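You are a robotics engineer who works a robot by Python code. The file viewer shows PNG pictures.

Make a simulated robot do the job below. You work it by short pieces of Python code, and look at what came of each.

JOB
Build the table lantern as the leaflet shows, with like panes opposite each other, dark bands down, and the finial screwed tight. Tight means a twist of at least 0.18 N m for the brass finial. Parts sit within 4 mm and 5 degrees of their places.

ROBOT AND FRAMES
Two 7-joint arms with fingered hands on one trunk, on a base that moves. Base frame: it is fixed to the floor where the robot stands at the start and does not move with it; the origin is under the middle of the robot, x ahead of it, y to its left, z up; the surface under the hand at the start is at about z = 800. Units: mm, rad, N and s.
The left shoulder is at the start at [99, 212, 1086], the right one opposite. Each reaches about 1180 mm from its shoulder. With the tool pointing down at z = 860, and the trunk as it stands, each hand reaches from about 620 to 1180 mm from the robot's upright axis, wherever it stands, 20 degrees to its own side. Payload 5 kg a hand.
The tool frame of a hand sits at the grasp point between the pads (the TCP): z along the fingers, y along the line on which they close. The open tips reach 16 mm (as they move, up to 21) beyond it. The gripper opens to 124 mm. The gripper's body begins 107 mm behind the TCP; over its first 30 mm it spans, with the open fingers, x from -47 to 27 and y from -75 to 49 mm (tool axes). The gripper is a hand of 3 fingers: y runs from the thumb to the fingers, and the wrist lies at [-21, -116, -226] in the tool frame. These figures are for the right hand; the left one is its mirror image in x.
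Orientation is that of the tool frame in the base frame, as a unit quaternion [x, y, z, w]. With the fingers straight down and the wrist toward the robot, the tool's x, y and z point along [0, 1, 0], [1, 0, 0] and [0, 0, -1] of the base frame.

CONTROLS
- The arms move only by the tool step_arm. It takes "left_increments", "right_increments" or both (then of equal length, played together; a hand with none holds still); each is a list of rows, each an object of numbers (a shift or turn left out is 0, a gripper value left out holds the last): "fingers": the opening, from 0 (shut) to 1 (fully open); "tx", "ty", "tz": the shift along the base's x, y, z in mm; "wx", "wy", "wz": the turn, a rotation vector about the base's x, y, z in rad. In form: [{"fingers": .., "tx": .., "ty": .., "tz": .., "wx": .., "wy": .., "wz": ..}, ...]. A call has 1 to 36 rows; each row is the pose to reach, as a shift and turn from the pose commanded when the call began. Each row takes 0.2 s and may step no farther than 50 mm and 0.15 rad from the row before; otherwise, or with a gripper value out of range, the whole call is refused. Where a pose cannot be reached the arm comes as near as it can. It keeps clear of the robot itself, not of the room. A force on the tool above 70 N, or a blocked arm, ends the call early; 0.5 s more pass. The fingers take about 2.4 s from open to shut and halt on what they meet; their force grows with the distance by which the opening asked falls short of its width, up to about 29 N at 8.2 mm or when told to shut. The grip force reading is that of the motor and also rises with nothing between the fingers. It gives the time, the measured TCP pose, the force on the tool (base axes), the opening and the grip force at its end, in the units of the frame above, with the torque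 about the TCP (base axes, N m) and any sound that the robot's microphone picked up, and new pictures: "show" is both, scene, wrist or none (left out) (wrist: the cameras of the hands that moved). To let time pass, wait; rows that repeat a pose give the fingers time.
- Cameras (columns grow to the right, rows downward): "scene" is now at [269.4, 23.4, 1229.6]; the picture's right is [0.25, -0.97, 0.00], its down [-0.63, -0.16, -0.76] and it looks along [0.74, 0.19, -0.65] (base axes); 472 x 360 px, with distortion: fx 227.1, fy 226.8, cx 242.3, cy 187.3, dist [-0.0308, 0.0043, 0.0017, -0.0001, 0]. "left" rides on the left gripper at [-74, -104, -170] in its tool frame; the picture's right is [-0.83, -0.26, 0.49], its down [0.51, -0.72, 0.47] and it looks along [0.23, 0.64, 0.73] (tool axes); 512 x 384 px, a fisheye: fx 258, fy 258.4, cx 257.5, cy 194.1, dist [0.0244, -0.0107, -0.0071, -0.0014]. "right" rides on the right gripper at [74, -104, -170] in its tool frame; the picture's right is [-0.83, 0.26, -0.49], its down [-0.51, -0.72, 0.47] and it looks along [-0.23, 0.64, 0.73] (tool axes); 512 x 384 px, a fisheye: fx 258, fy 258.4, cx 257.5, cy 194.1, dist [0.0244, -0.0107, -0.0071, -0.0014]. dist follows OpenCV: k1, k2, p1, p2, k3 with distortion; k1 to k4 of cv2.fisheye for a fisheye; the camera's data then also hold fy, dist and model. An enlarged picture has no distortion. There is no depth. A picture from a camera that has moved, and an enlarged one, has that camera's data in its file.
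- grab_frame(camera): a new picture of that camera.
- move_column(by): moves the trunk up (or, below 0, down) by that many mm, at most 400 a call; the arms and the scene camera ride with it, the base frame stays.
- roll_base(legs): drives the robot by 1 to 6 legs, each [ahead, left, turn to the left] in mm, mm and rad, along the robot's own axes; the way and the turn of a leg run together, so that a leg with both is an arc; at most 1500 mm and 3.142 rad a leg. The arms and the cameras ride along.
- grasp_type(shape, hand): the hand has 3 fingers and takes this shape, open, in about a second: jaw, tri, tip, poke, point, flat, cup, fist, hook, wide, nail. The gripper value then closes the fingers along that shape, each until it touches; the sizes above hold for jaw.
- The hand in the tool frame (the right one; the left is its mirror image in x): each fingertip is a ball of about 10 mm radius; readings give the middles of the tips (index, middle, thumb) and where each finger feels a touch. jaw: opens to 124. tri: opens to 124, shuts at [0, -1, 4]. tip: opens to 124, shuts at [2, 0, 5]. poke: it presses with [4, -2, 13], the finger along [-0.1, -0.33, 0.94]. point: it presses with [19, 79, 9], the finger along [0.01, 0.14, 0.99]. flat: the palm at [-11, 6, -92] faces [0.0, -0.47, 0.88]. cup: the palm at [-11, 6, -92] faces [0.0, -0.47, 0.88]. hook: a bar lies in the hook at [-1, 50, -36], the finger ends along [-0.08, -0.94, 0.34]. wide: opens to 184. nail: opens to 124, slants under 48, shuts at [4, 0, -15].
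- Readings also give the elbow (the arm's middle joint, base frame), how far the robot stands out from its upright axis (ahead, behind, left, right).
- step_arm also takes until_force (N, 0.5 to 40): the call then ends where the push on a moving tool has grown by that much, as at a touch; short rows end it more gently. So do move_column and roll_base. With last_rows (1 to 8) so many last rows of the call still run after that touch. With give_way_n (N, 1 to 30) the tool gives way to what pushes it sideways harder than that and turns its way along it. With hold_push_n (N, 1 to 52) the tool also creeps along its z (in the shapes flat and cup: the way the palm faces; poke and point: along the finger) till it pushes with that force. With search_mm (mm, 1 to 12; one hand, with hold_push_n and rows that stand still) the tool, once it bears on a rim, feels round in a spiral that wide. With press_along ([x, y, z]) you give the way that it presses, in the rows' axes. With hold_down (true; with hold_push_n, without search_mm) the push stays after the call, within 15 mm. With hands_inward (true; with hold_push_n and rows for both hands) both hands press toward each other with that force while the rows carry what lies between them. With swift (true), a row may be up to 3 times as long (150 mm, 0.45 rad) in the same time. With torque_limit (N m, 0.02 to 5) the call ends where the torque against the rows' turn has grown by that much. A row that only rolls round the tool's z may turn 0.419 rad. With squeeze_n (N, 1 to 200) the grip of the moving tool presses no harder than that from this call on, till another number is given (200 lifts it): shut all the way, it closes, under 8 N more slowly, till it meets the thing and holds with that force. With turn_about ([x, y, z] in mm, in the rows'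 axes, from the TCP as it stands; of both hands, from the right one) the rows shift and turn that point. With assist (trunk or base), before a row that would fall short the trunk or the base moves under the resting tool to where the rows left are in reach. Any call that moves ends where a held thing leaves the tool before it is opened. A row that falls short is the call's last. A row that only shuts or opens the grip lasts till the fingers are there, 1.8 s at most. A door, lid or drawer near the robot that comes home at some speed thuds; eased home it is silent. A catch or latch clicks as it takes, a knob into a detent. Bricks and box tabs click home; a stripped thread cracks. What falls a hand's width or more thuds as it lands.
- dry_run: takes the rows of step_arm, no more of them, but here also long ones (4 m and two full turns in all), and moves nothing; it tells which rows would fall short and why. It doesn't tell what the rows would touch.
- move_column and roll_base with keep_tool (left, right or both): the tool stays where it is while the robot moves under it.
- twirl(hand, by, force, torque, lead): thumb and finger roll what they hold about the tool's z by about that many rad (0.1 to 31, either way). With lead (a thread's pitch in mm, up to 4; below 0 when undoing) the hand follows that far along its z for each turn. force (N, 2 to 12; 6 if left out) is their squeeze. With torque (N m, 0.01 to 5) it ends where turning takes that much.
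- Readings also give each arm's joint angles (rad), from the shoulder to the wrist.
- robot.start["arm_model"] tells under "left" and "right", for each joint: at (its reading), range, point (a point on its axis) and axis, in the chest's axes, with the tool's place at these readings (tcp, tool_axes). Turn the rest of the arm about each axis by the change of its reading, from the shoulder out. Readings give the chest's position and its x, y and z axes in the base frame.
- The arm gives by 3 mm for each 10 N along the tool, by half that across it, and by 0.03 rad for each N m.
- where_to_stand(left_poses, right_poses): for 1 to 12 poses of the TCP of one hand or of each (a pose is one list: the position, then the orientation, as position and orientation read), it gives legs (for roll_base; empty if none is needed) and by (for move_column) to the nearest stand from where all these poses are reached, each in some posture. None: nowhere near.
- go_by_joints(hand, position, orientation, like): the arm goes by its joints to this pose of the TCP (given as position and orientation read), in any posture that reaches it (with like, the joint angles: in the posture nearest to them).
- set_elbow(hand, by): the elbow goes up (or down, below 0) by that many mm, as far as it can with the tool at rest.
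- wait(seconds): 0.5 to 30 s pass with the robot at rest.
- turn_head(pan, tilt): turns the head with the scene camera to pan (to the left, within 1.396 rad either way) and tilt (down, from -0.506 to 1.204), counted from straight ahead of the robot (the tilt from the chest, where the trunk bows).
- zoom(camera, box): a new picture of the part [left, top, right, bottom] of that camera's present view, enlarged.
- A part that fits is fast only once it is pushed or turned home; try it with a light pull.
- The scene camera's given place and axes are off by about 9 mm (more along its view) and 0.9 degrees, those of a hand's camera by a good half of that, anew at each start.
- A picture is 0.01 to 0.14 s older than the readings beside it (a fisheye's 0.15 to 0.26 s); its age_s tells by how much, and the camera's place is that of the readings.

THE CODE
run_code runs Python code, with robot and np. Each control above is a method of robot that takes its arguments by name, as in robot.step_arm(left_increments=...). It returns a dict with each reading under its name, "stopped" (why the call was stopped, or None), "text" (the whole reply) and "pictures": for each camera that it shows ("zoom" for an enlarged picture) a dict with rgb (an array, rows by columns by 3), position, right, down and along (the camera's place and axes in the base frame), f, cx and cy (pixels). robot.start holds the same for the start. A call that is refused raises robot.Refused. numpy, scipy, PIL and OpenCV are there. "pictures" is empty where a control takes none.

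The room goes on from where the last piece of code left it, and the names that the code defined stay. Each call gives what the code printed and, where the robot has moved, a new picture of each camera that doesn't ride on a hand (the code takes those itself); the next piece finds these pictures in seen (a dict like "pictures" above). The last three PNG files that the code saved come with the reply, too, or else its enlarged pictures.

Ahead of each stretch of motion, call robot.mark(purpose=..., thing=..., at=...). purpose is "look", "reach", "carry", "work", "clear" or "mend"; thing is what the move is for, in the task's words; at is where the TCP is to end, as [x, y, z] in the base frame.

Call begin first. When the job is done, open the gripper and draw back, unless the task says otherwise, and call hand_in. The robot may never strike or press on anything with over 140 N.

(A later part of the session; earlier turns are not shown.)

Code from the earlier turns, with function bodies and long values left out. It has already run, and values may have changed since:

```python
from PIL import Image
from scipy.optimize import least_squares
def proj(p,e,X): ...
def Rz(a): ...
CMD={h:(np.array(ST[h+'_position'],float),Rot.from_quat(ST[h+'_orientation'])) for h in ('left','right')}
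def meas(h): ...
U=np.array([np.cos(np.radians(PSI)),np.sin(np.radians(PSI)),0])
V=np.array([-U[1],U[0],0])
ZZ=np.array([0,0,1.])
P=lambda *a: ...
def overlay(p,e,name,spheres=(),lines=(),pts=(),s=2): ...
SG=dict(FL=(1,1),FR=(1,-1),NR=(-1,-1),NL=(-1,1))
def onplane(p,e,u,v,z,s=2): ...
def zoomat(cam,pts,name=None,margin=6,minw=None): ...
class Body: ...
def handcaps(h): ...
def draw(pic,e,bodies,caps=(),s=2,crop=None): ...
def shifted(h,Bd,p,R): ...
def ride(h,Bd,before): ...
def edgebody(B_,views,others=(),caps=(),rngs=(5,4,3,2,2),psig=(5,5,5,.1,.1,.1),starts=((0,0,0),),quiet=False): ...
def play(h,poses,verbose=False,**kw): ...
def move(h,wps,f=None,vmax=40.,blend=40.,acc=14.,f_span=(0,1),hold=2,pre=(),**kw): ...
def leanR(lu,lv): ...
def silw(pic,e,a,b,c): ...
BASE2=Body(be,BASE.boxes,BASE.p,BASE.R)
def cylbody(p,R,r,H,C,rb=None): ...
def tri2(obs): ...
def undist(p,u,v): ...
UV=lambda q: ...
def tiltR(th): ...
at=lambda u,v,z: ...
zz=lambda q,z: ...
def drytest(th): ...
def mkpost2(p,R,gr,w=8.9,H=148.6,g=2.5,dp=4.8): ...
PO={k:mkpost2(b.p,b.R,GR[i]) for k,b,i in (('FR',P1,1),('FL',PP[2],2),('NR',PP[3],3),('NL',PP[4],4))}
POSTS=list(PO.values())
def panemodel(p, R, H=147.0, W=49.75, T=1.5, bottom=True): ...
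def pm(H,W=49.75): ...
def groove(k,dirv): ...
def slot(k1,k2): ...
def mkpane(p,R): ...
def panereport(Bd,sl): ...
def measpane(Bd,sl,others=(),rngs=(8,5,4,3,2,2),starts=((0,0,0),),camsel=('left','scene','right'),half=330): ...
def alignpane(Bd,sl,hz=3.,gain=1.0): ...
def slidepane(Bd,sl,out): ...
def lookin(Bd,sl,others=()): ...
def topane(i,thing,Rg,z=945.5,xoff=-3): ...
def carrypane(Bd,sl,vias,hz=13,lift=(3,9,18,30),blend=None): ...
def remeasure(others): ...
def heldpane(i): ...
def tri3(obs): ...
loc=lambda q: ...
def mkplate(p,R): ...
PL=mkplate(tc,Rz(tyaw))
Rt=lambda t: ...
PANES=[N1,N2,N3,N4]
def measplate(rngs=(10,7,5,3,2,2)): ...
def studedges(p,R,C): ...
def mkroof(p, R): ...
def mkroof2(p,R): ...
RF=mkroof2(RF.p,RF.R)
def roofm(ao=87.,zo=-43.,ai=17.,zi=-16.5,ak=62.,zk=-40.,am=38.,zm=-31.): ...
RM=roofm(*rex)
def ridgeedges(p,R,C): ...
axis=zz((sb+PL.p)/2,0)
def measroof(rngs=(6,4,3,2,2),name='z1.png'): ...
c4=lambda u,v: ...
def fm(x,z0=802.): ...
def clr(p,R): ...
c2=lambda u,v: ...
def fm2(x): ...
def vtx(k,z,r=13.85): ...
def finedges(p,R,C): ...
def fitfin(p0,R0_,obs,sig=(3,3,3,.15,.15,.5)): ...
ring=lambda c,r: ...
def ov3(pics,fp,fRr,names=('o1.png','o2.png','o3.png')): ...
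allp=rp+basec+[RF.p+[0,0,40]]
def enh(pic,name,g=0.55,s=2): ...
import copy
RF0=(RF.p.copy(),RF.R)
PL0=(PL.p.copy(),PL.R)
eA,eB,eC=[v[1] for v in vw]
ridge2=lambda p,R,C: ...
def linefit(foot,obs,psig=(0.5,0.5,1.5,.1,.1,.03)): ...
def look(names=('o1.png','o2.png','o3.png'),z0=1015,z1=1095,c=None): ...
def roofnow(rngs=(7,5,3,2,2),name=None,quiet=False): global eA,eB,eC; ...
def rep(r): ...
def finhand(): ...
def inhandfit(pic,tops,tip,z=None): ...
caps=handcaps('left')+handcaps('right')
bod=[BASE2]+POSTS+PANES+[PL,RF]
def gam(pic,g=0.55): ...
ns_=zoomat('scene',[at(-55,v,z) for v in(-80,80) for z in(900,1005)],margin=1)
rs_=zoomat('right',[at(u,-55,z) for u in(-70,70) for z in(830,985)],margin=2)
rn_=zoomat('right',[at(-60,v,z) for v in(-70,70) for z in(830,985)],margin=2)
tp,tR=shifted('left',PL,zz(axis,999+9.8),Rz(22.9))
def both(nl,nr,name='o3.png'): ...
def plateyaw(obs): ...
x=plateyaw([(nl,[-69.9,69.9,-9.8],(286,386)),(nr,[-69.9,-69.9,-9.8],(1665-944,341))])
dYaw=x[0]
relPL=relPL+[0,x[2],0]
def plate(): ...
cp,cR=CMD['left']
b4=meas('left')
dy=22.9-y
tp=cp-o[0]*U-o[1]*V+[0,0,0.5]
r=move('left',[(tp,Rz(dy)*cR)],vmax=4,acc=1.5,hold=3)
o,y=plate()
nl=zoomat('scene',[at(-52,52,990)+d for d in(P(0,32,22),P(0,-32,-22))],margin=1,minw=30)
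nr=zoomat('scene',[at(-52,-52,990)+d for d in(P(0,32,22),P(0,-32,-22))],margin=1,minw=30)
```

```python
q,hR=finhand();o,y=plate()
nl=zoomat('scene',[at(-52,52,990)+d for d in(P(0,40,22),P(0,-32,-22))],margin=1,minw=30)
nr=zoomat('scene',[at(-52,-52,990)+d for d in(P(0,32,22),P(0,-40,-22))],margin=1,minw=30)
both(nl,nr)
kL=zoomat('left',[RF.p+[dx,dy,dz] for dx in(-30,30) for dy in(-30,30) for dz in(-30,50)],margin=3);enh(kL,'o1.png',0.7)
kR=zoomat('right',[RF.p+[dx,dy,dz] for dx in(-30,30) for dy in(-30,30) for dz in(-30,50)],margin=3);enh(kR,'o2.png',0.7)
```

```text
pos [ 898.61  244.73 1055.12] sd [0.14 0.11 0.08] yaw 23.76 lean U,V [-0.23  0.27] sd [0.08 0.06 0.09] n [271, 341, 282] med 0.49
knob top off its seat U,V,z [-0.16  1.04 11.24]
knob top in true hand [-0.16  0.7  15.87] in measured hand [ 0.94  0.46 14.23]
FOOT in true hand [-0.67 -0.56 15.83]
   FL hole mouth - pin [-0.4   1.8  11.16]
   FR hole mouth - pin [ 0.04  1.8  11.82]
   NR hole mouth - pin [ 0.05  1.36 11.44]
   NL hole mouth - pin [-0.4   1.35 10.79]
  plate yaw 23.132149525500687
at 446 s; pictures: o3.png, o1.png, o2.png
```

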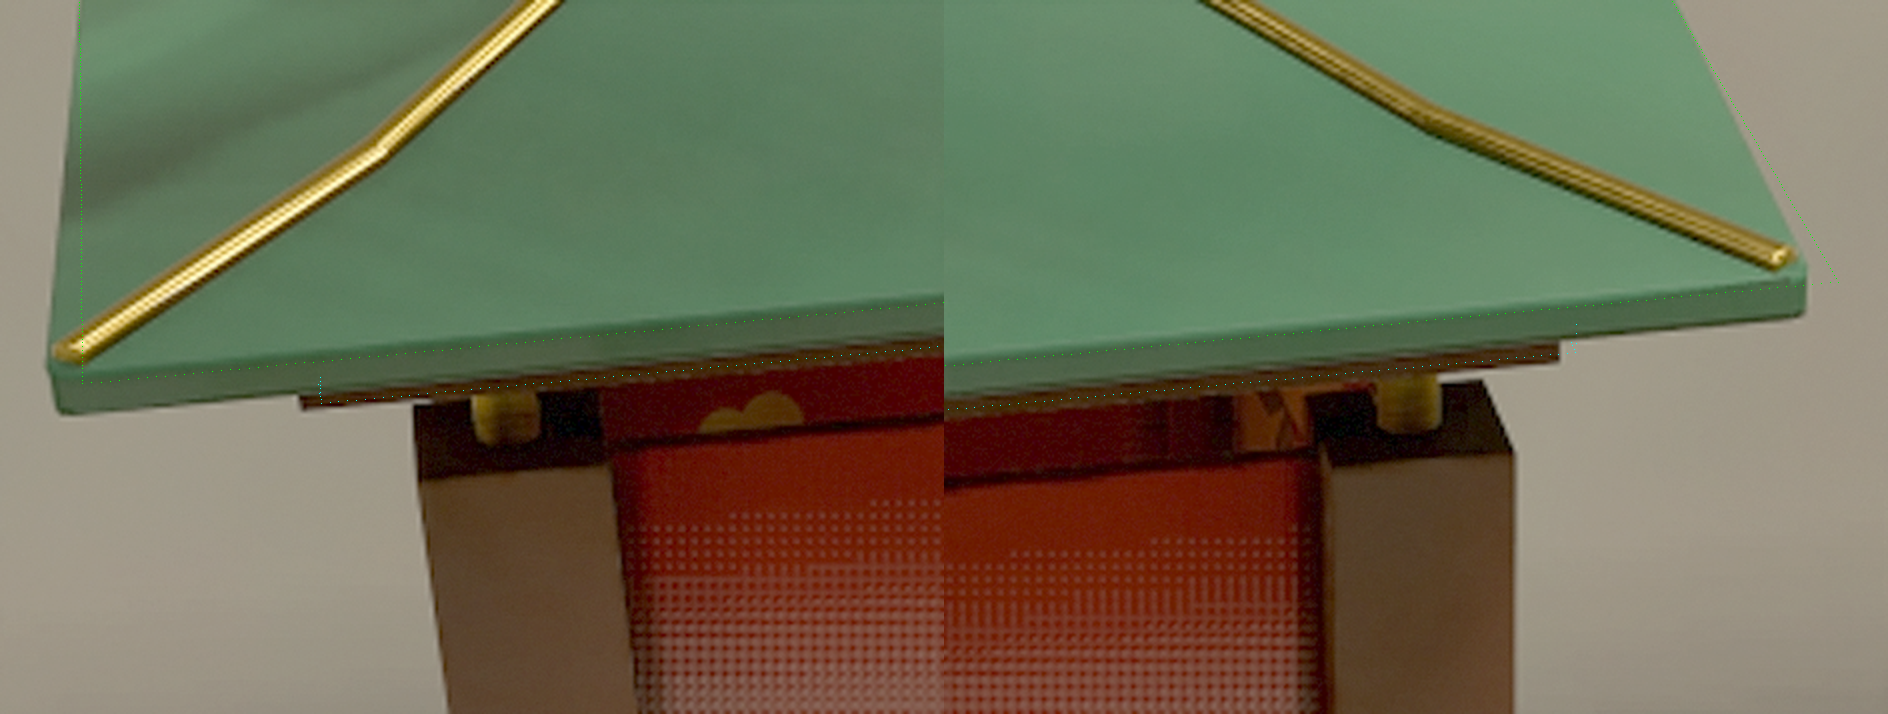

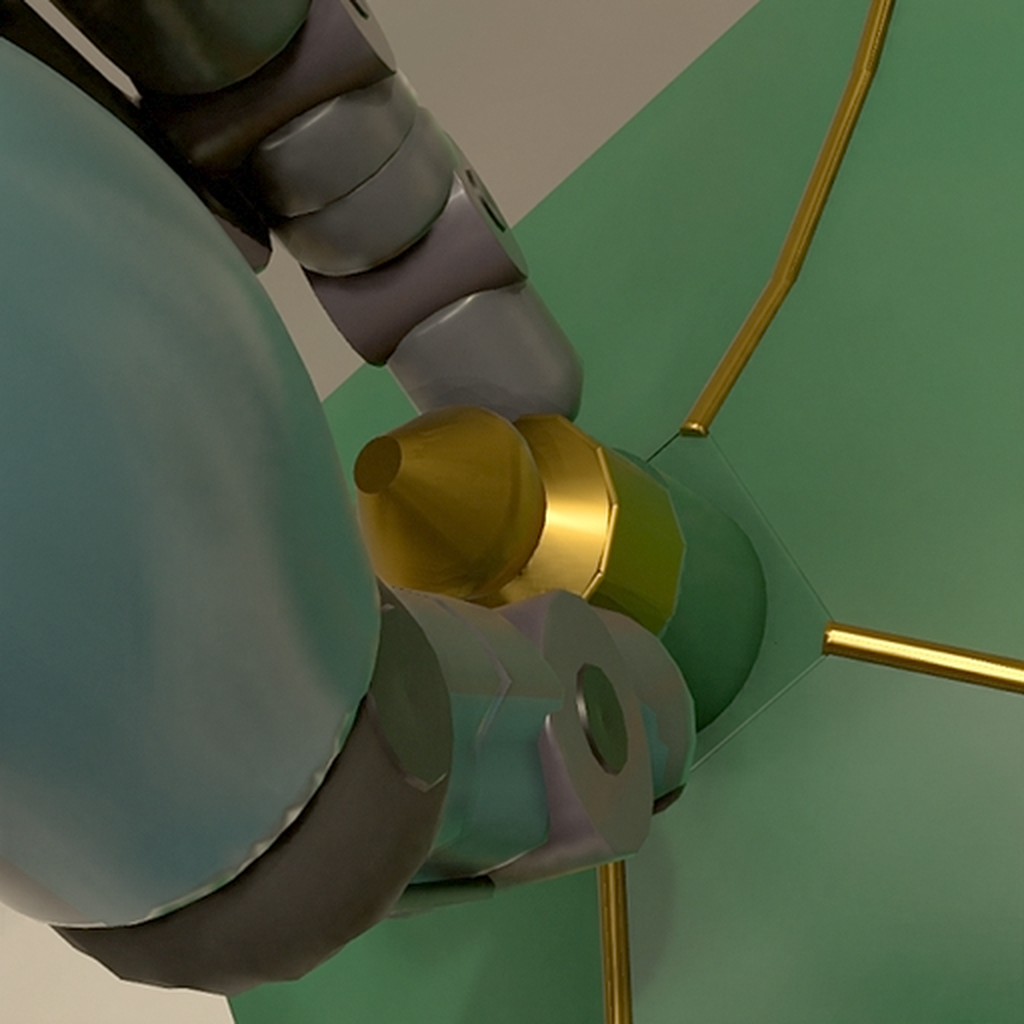

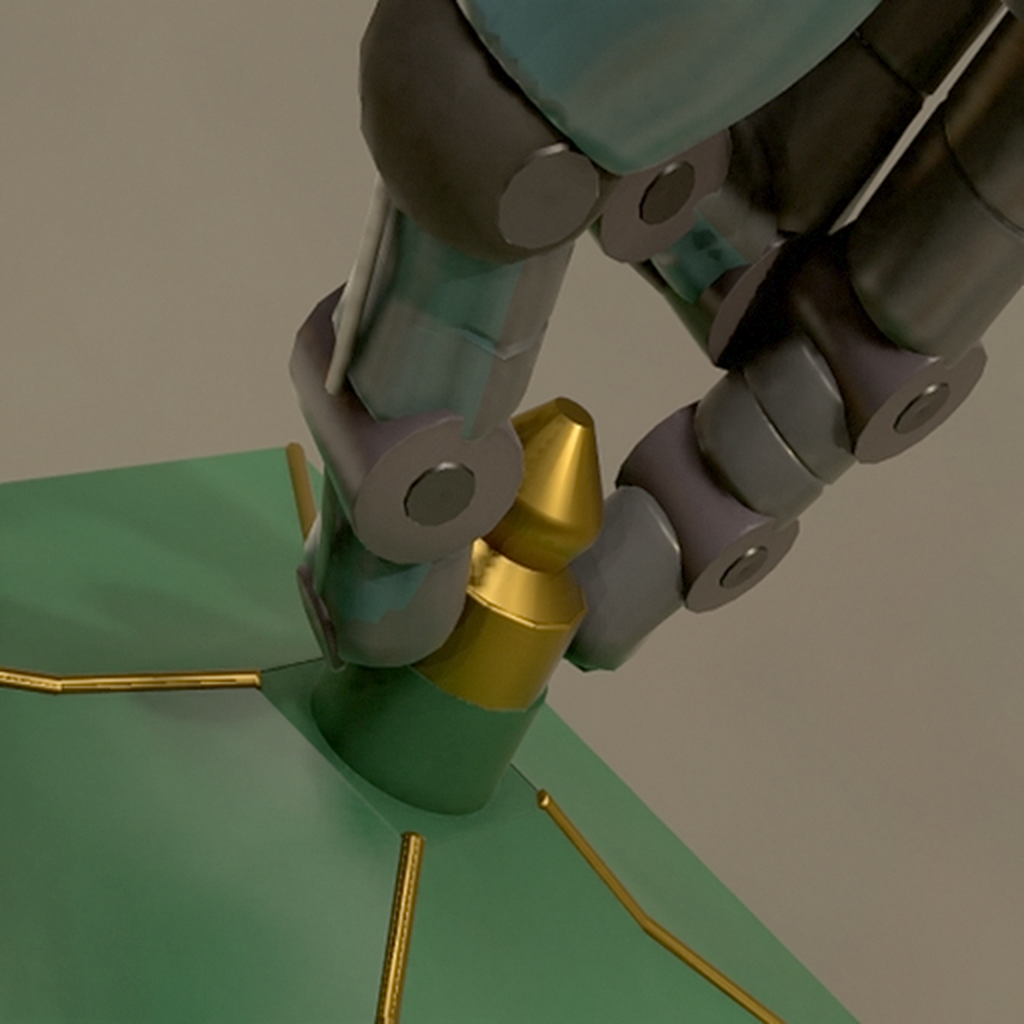

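```python
for pic,k in((nl,'oNL'),(nr,'oNR')): print(k,(proj(pic,eB,(RF.p+RF.R.apply(RM[k]))[None])[0]+.5)*2-.5)
rp=[RF.p+RF.R.apply([95*a,95*b,-46]) for a,b in SG.values()]
PP=[(zoomat(cam,rp+[RF.p+[0,0,10]],margin=3),e) for cam,e in(('left',eA),('scene',eB),('right',eC))]
for (pic,e),nm in zip(PP,('o1.png','o2.png','o3.png')):
    overlay(gam(pic,0.8),e,nm,pts=[RF.p+RF.R.apply(RM[s+k]) for s in 'imko' for k in SG])
```

```text
oNL [102.41 362.52]
oNR [868.88 265.57]
at 446 s; pictures: o1.png, o2.png, o3.png
```

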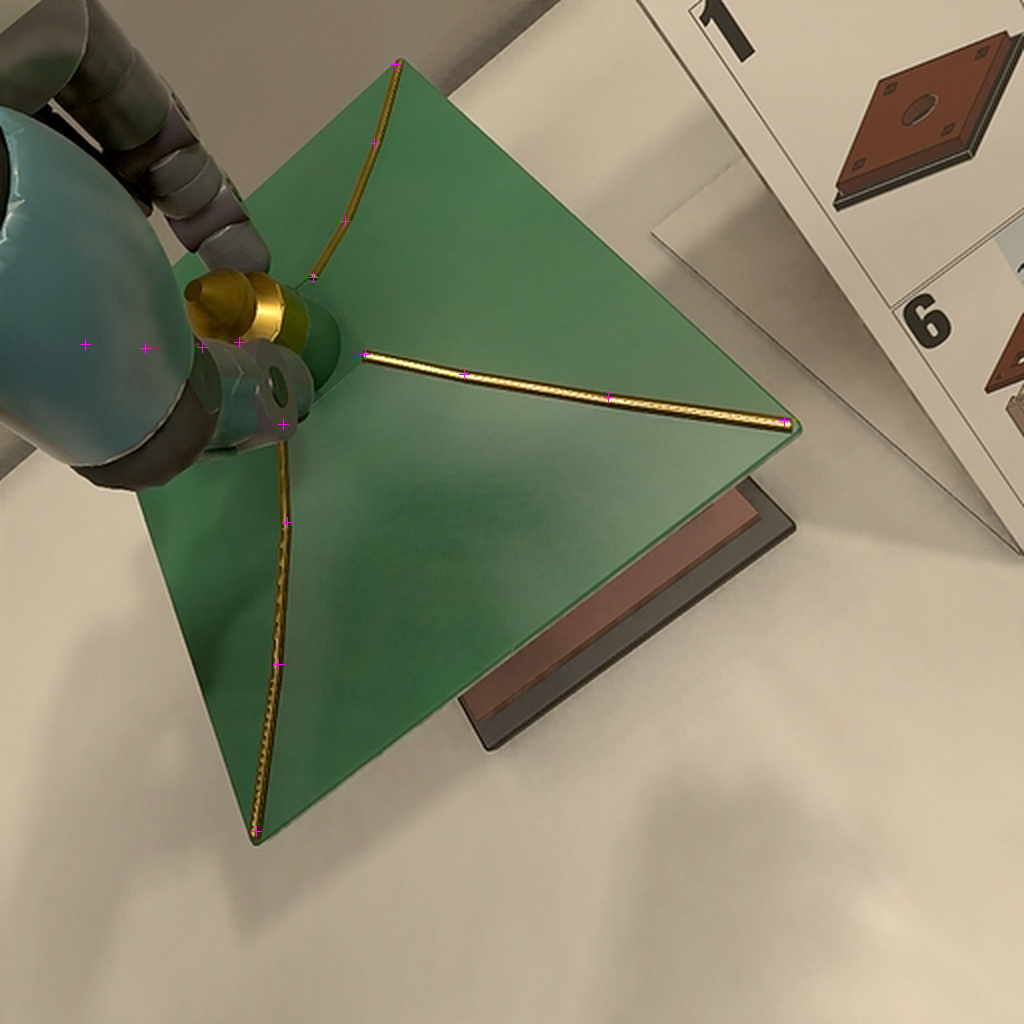

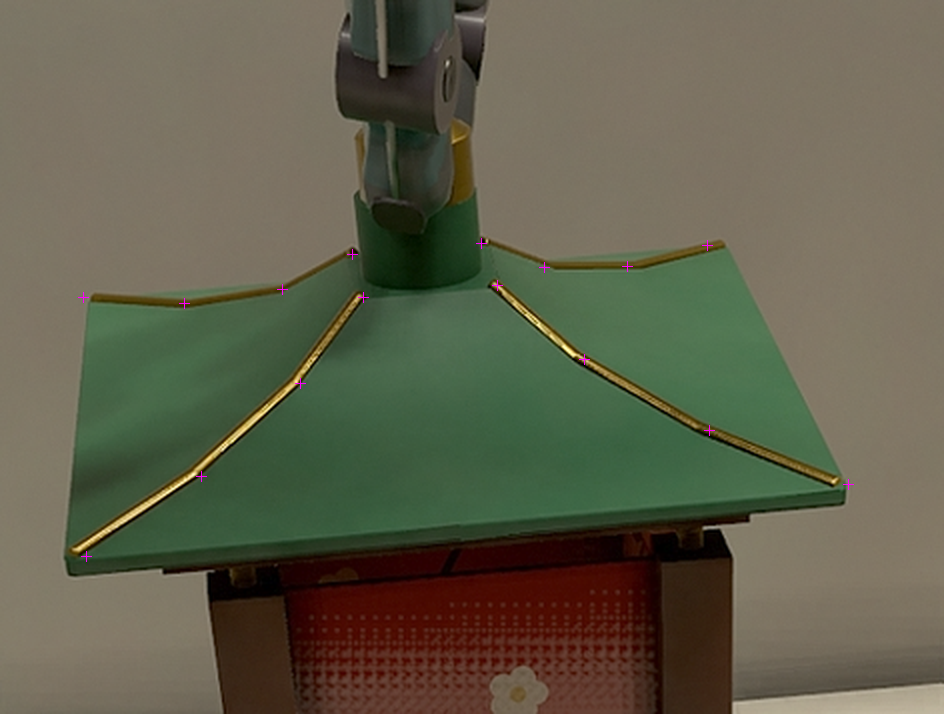

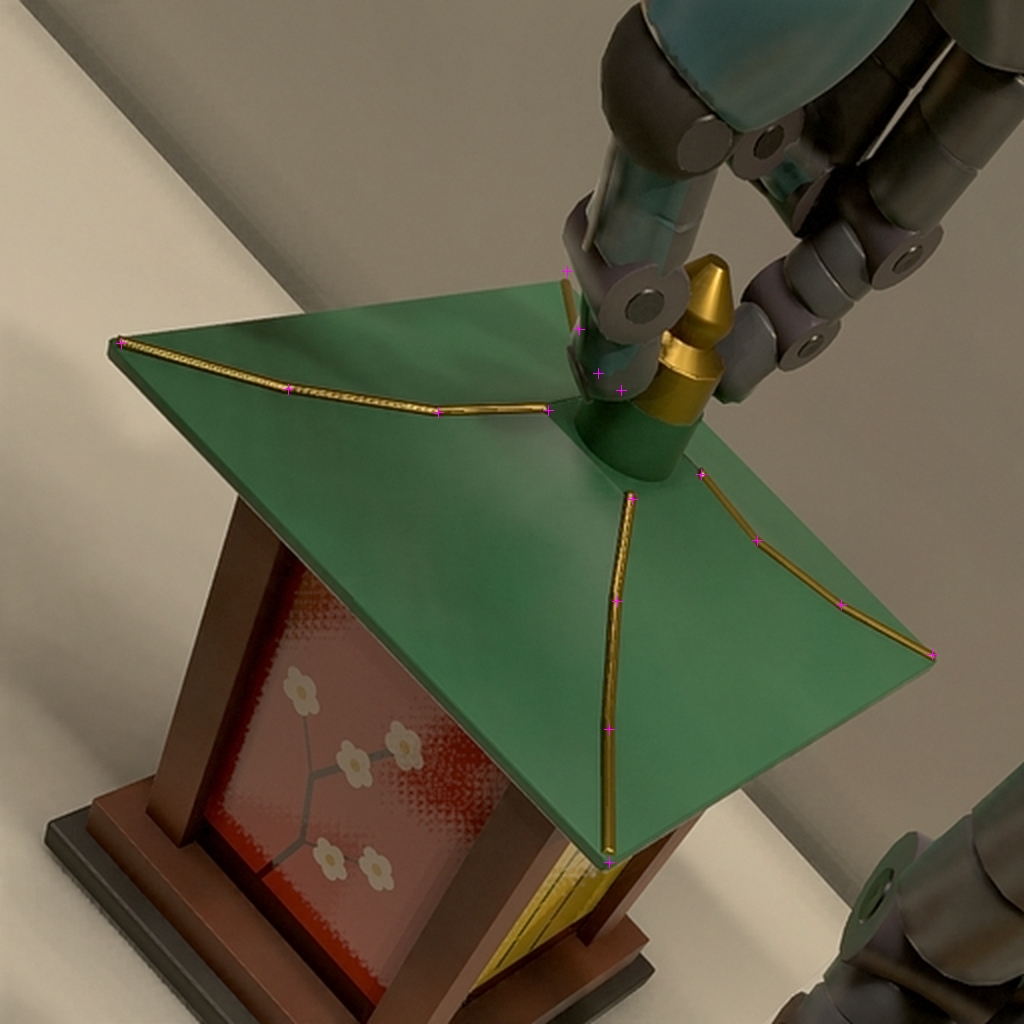

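```python
cp,cR=CMD['left'];b4=meas('left');d=-1.3*V+0.15*U
zs=[-0.5,-0.5,-0.5,0,1,2,3,4,5.5,7,8.5,10,11,12,13,14,15,15]
r=play('left',[(cp+d*min(1,(i+1)/2)-ZZ*z,cR,None) for i,z in enumerate(zs)],until_force=5.5);rep(r)
print('went',b4[0]-meas('left')[0]);ride('left',RF,b4)
q,hR=finhand();o,y=plate()
nl=zoomat('scene',[at(-52,52,990)+d for d in(P(0,40,22),P(0,-32,-22))],margin=1,minw=30)
nr=zoomat('scene',[at(-52,-52,990)+d for d in(P(0,32,22),P(0,-40,-22))],margin=1,minw=30)
both(nl,nr)
wS=zoomat('scene',allp,margin=5);wR=zoomat('right',allp,margin=8)
caps=handcaps('left')+handcaps('right');bod=[BASE2]+POSTS+PANES+[PL,RF]
draw(gam(wS,.7),eB,bod,caps).save('o1.png');draw(gam(wR,.7),eC,bod,caps).save('o2.png')
```

```text
left_touch: [[-3.3, 12.2, 5.2], -, [0.2, -13.6, 2.8]]
left t 449.2 pos [ 900.   242.9 1064.4] err [ 1.75  1.42 -0.04] roterr(deg) [ 0.01 -0.05  0.08] F [-0.2, 0.4, -1.2] T [-0.01, -0.08, 0.03] open 19.1 gf 9.6 stopped stopped in row 14 (left hand): the force on the tool changed by as much as was asked; the commanded pose now lies on the row's line, as far along as the tool got
   tips [[-1.9, 18.4, 4.8], [12.1, -3.3, -72.2], [-0.9, -21.3, 3.8]] touch [[-3.3, 12.2, 5.2], None, [0.2, -13.6, 2.8]] meanF [-0.17, -0.02, -4.38]
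went [-1.8  0.3  4.9]
pos [ 900.21  244.06 1049.51] sd [0.14 0.1  0.08] yaw 22.65 lean U,V [-1.44  2.73] sd [0.08 0.06 0.09] n [273, 362, 282] med 0.38
knob top off its seat U,V,z [ 1.05 -0.2   5.63]
knob top in true hand [ 0.79  1.38 15.02] in measured hand [ 0.61  0.17 14.93]
FOOT in true hand [ 0.31  0.11 15.  ]
   FL hole mouth - pin [ 3.14 -3.09  4.39]
   FR hole mouth - pin [ 1.32 -2.94  9.81]
   NR hole mouth - pin [ 1.37 -1.26  7.16]
   NL hole mouth - pin [ 3.18 -1.4   1.74]
  plate yaw 22.02195395240143
at 449 s; pictures: scene, o3.png, o1.png, o2.png
```

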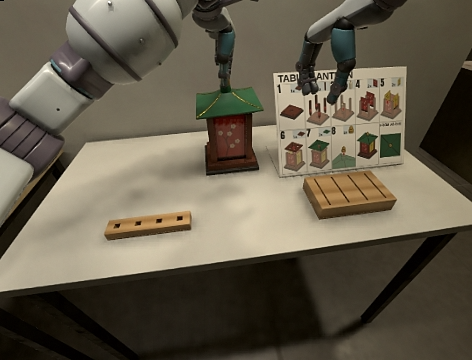

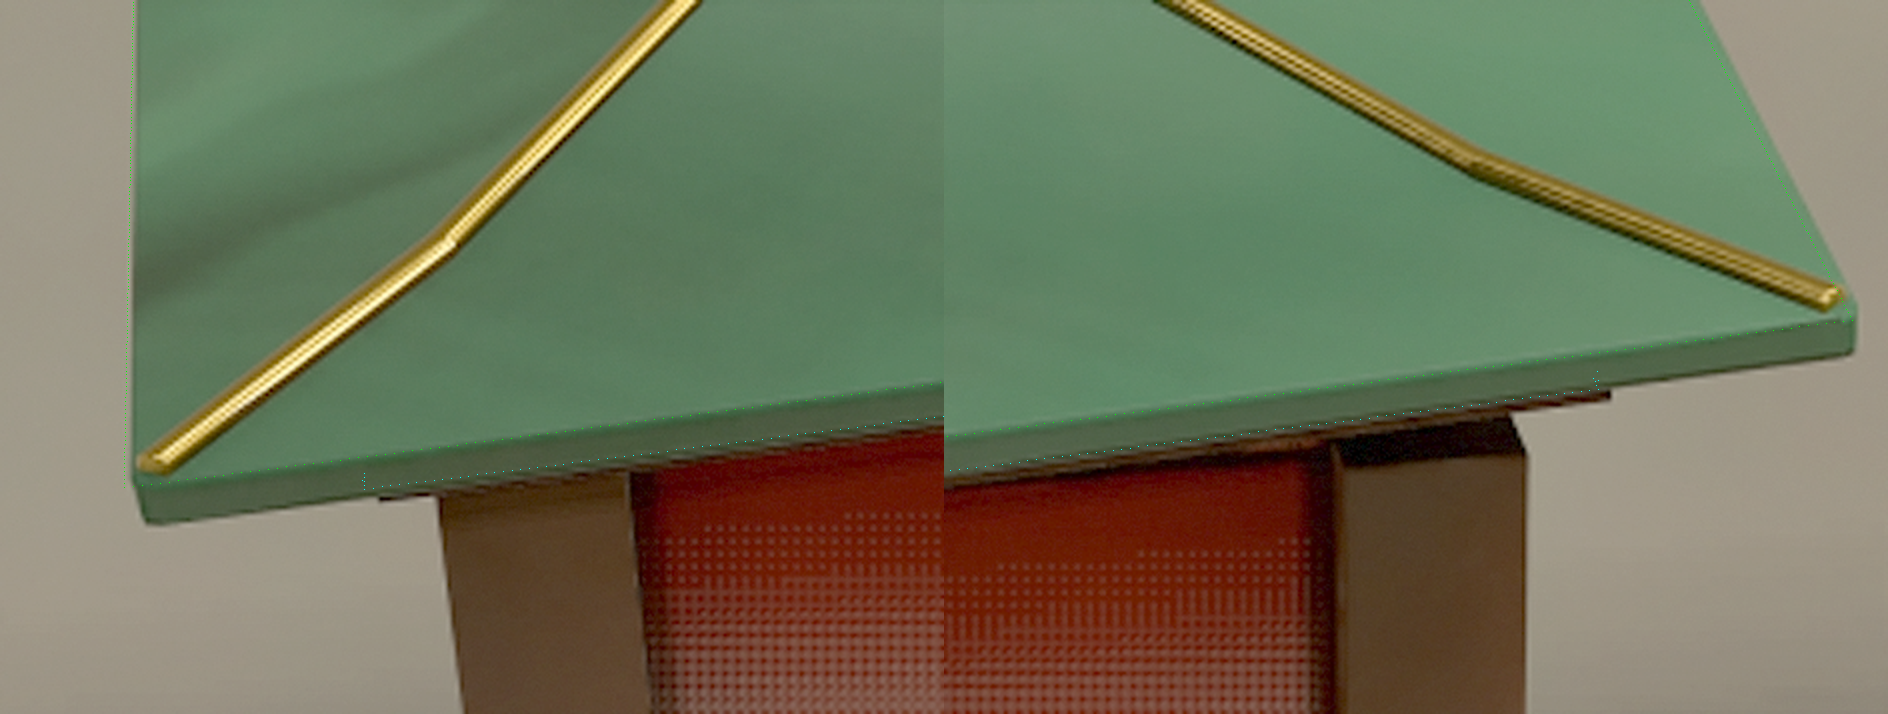

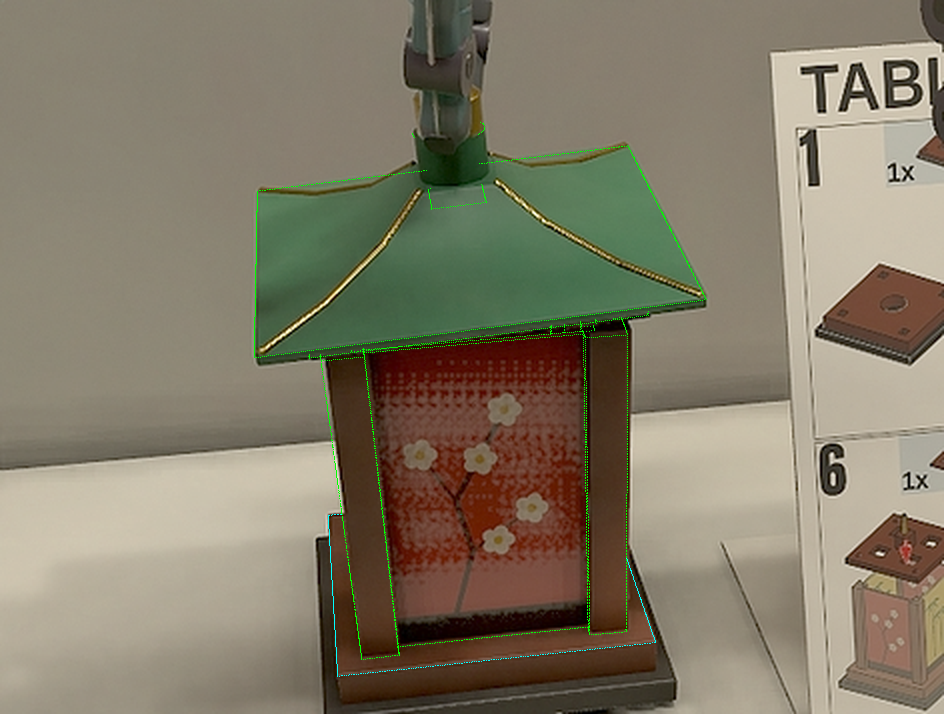

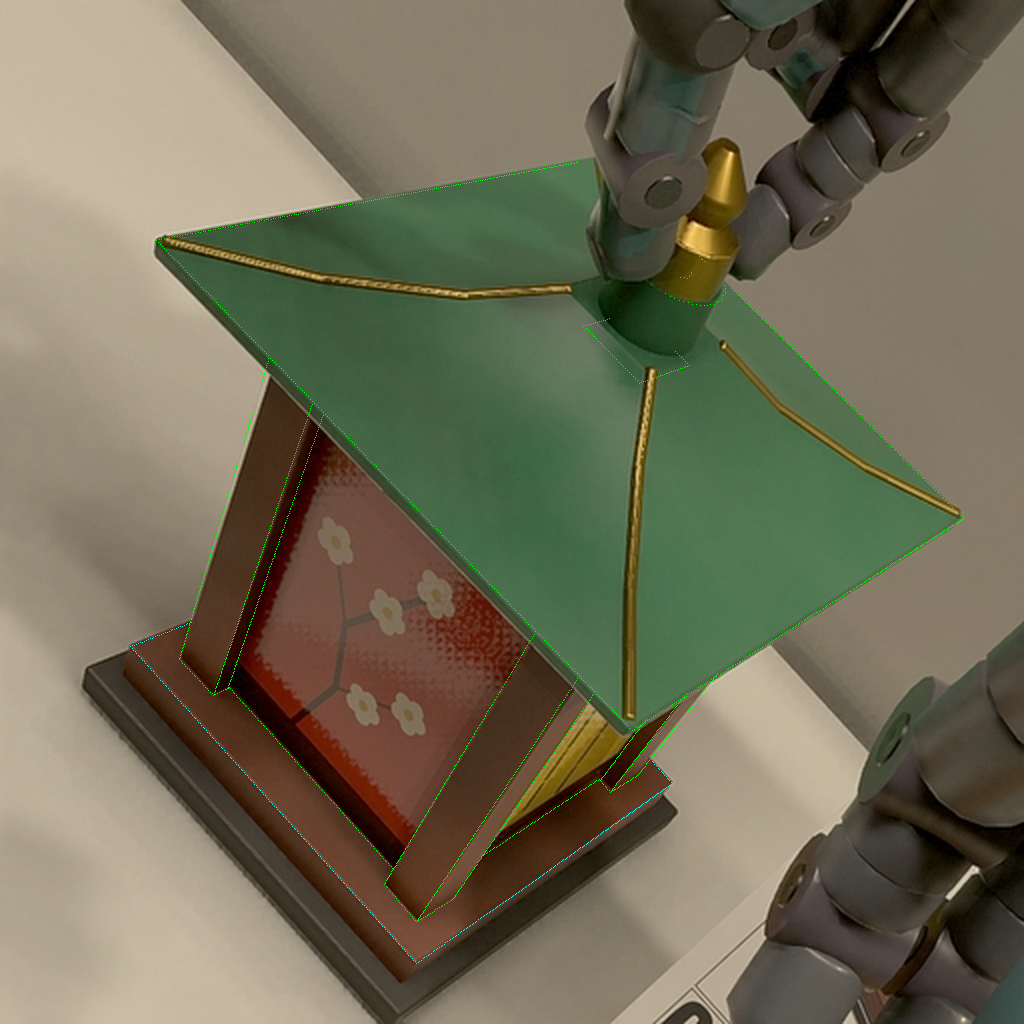

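```python
fr_=zoomat('right',[at(u,-55,z) for u in(35,75) for z in(825,925)],margin=2,minw=30)
ed=lambda B_:[B_.p+B_.R.apply(np.array([[a,b,0],[a,b,150]])) for a,b in((-8.9,-8.9),(8.9,-8.9),(-8.9,-2.5))]
Bq=Body([],[],PO['FR'].p,Rz(22.9))
enh(fr_,'o1.png',0.6);overlay(gam(fr_,0.6),eC,'o2.png',lines=ed(Bq))
enh(rs_,'o3.png',0.6)
```

```text
at 449 s; pictures: o1.png, o2.png, o3.png
```

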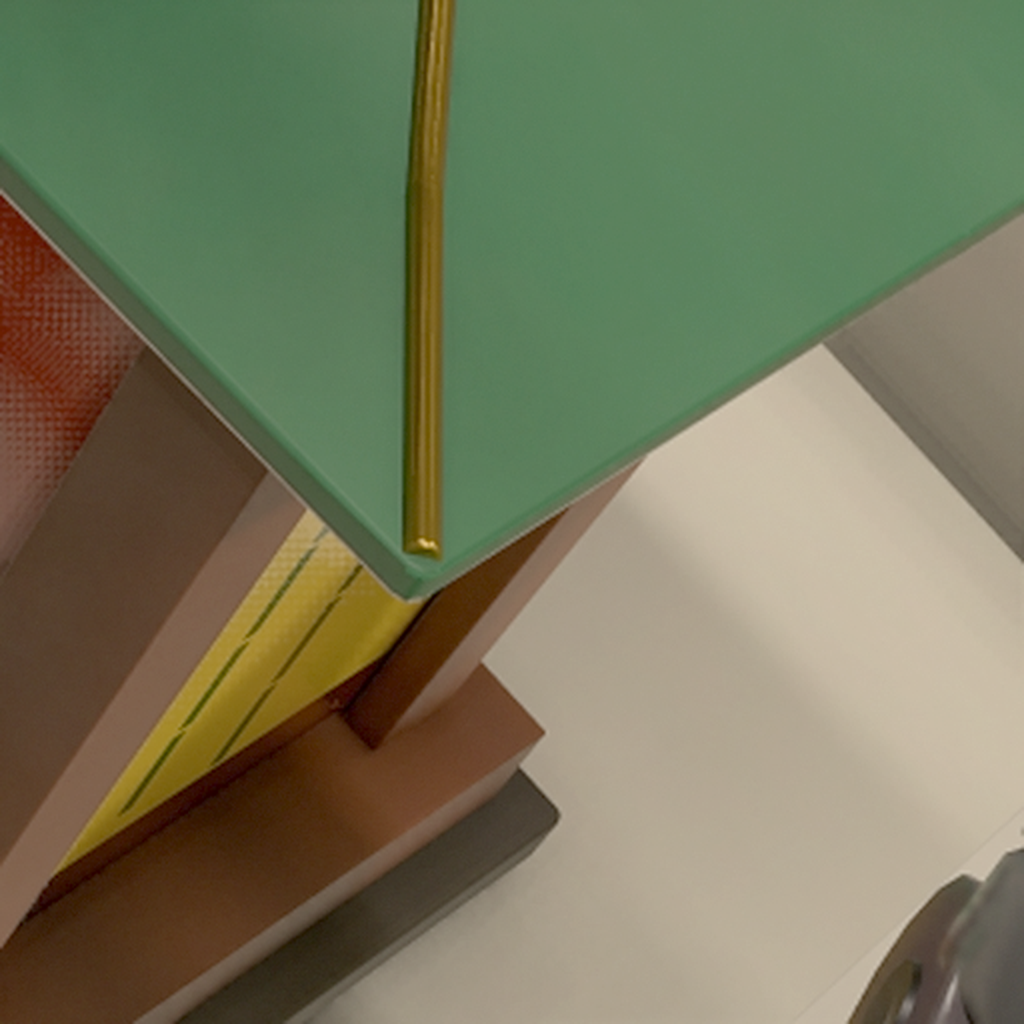

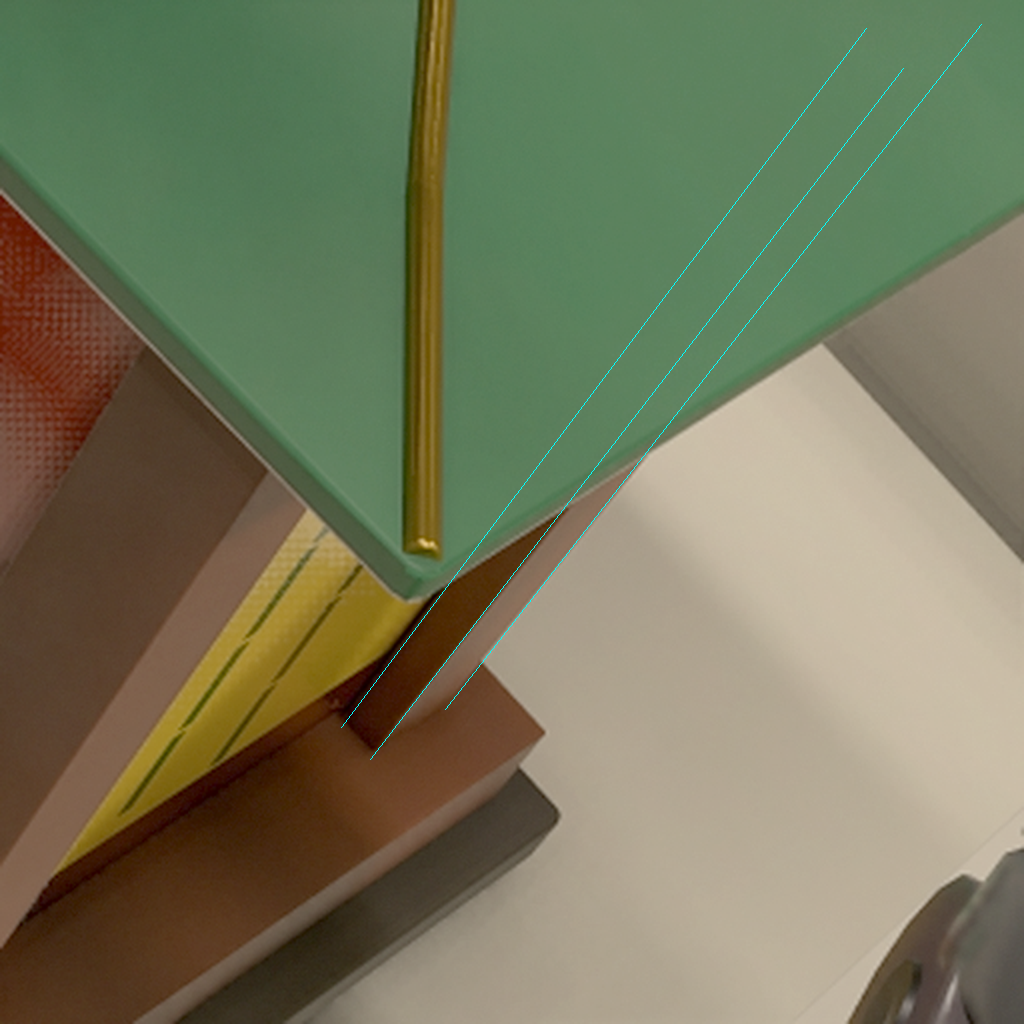

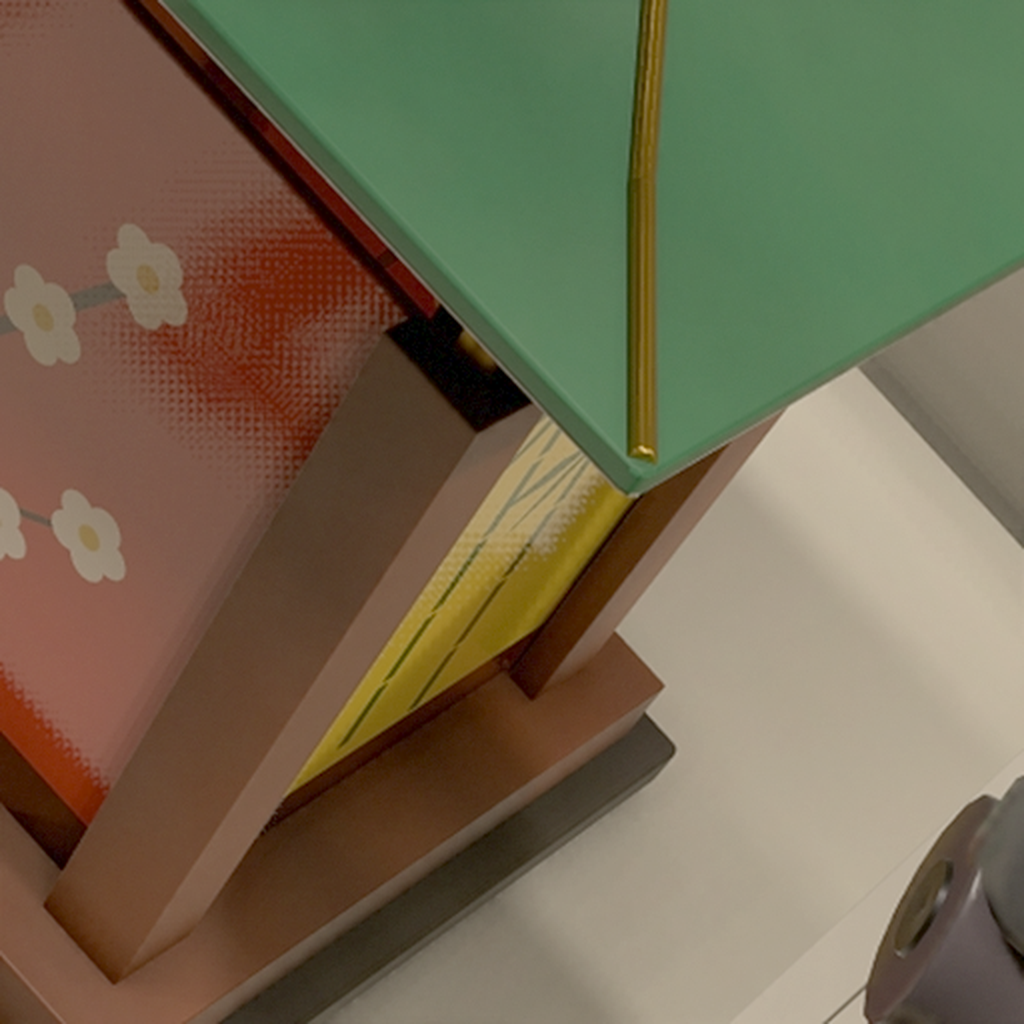

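```python
def pe(k,prs,z0=900,z1=985): 
    B_=PO[k];return [np.array([zz(B_.p+a*U+b*V,z0),zz(B_.p+a*U+b*V,z1)]) for a,b in prs]
overlay(gam(ns_,0.4),eB,'o1.png',lines=pe('FR',[(-8.9,8.9),(-8.9,2.5),(-2.5,8.9)],935,950)+pe('FL',[(-8.9,8.9),(-8.9,2.5),(-8.9,-2.5),(-8.9,-8.9)],935,950),s=6)
im=Image.open('o1.png');M=Image.new('RGB',(1500,600));M.paste(im.crop((350,300,1100,900)),(0,0));M.paste(im.crop((1750,150,2500,750)),(750,0));M.save('o1.png')
overlay(gam(rs_,0.6),eC,'o2.png',lines=[zz(PO['FR'].p,0)+np.array([a*U+b*V+[0,0,z] for z in zs_]) for a,b in((-8.9,-8.9),(8.9,-8.9),(-8.9,-2.5)) for zs_ in((835.2,850),(900,985))],s=6)
Image.open('o2.png').crop((1400,1100,2500,2200)).save('o2.png')
```

```text
at 449 s; pictures: o1.png, o2.png
```

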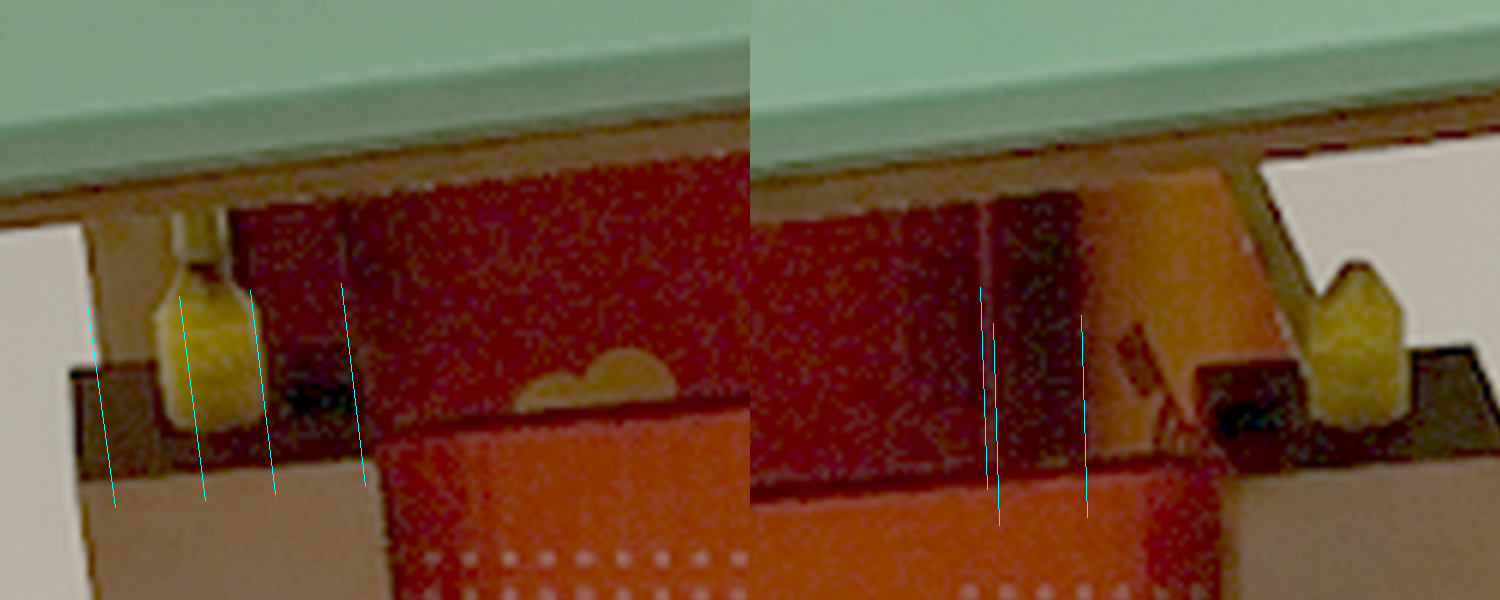

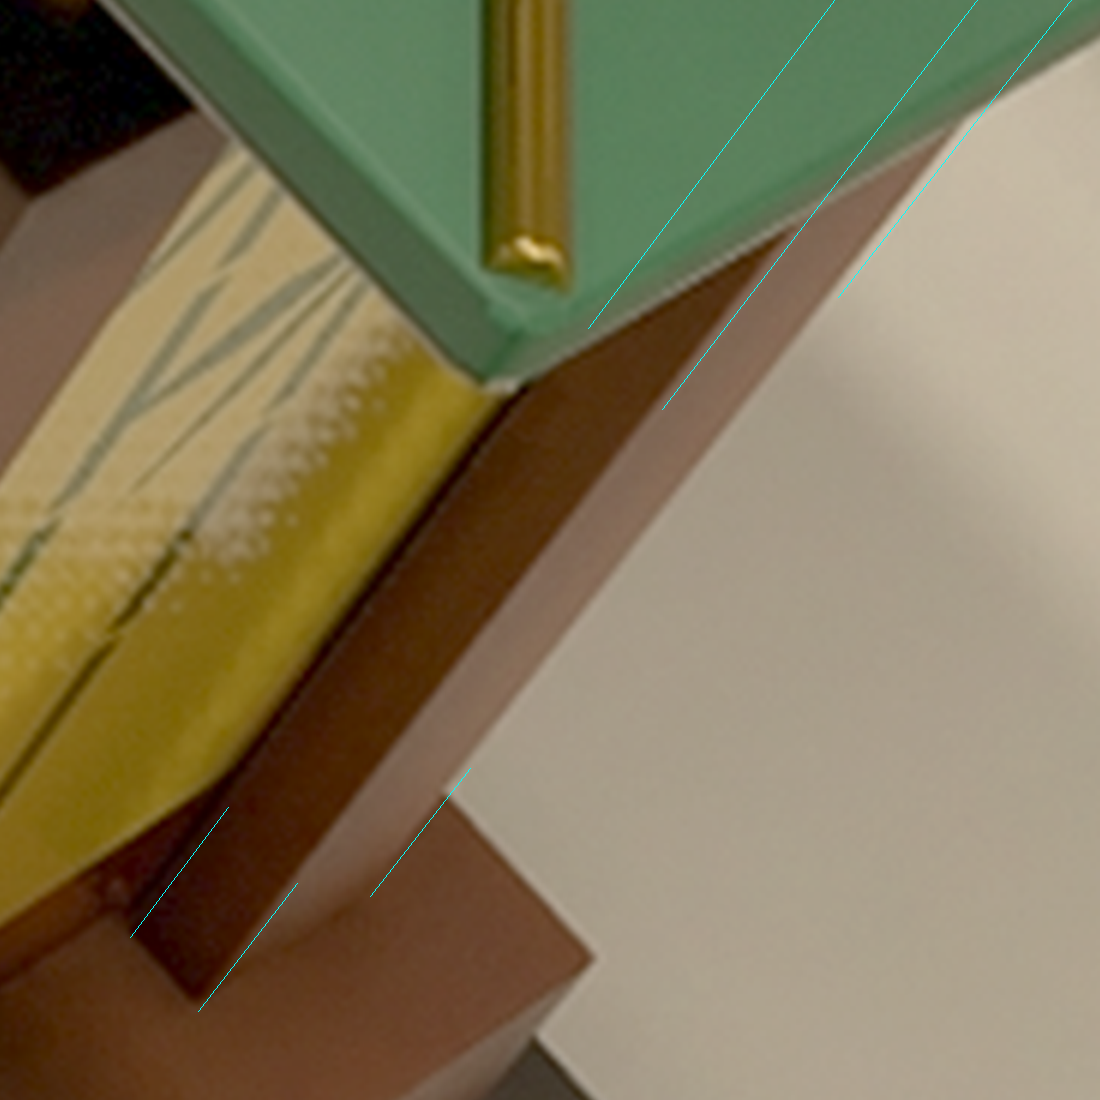

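```python
cp,cR=CMD['left'];b4=meas('left');d=-1.8*U+2.2*V
r=play('left',[(cp+d*s+ZZ*z,cR,None) for s,z in((0.2,1.5),(0.6,2.5),(1,3),(1,3),(1,3))]);rep(r)
cp,cR=CMD['left']
r=play('left',[(cp-ZZ*z,cR,None) for z in(0,1,2.5,4,5.5,7,8.5,10,11,12,12)],until_force=7.5);rep(r)
print('went',b4[0]-meas('left')[0]);ride('left',RF,b4)
def chk():
    global nl,nr,wS,wR
    q,hR=finhand();o,y=plate()
    nl=zoomat('scene',[at(-52,52,990)+d for d in(P(0,40,22),P(0,-32,-22))],margin=1,minw=30)
    nr=zoomat('scene',[at(-52,-52,990)+d for d in(P(0,32,22),P(0,-40,-22))],margin=1,minw=30)
    both(nl,nr)
    wS=zoomat('scene',allp,margin=5);wR=zoomat('right',allp,margin=8)
    caps=handcaps('left')+handcaps('right');bod=[BASE2]+POSTS+PANES+[PL,RF]
    draw(gam(wS,.7),eB,bod,caps).save('o1.png');draw(gam(wR,.7),eC,bod,caps).save('o2.png')
chk()
```

```text
left_touch: [[-2.7, 12.8, 5.0], -, [-0.3, -13.9, 3.8]]
left t 450.2 pos [ 897.1  244.6 1066.6] err [ 1.37  1.8  -0.84] roterr(deg) [ 0.08  0.04 -0.08] F [-1.3, 0.8, -3.9] T [0.0, 0.0, 0.02] open 19.1 gf 9.9 stopped None
   tips [[-2.0, 20.7, 3.9], [12.1, -3.3, -72.2], [-0.9, -21.3, 3.8]] touch [[-2.7, 12.8, 5.0], None, [-0.3, -13.9, 3.8]] meanF [0.07, 0.09, -4.58]
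left_touch: [[-2.6, 13.3, 4.9], -, [1.0, -13.5, 2.8]]
left t 452.2 pos [ 896.1  244.4 1063.9] err [0.37 1.6  0.01] roterr(deg) [-0.07 -0.14  0.08] F [0.3, -0.4, -1.6] T [0.01, -0.03, 0.02] open 19.0 gf 10.2 stopped stopped in row 7 (left hand): the force on the tool changed by as much as was asked; the commanded pose now lies on the row's line, as far along as the tool got
   tips [[-2.3, 19.2, 4.9], [12.1, -3.3, -72.2], [-0.9, -21.3, 3.8]] touch [[-2.6, 13.3, 4.9], None, [1.0, -13.5, 2.8]] meanF [0.07, 0.09, -4.58]
went [ 3.9 -1.5  0.5]
pos [ 896.09  245.25 1049.67] sd [0.14 0.11 0.08] yaw 22.51 lean U,V [-1.46  3.41] sd [0.08 0.06 0.1 ] n [273, 372, 282] med 0.35
knob top off its seat U,V,z [-2.28  2.49  5.8 ]
knob top in true hand [ 1.03  0.05 15.59] in measured hand [ 0.39 -0.11 14.25]
FOOT in true hand [ 0.55 -1.22 15.57]
   FL hole mouth - pin [-0.03 -1.26  3.97]
   FR hole mouth - pin [-2.15 -1.04 10.69]
   NR hole mouth - pin [-2.1   0.92  7.98]
   NL hole mouth - pin [0.02 0.7  1.27]
  plate yaw 21.8806221339457
at 452 s; pictures: scene, o3.png, o1.png, o2.png
```

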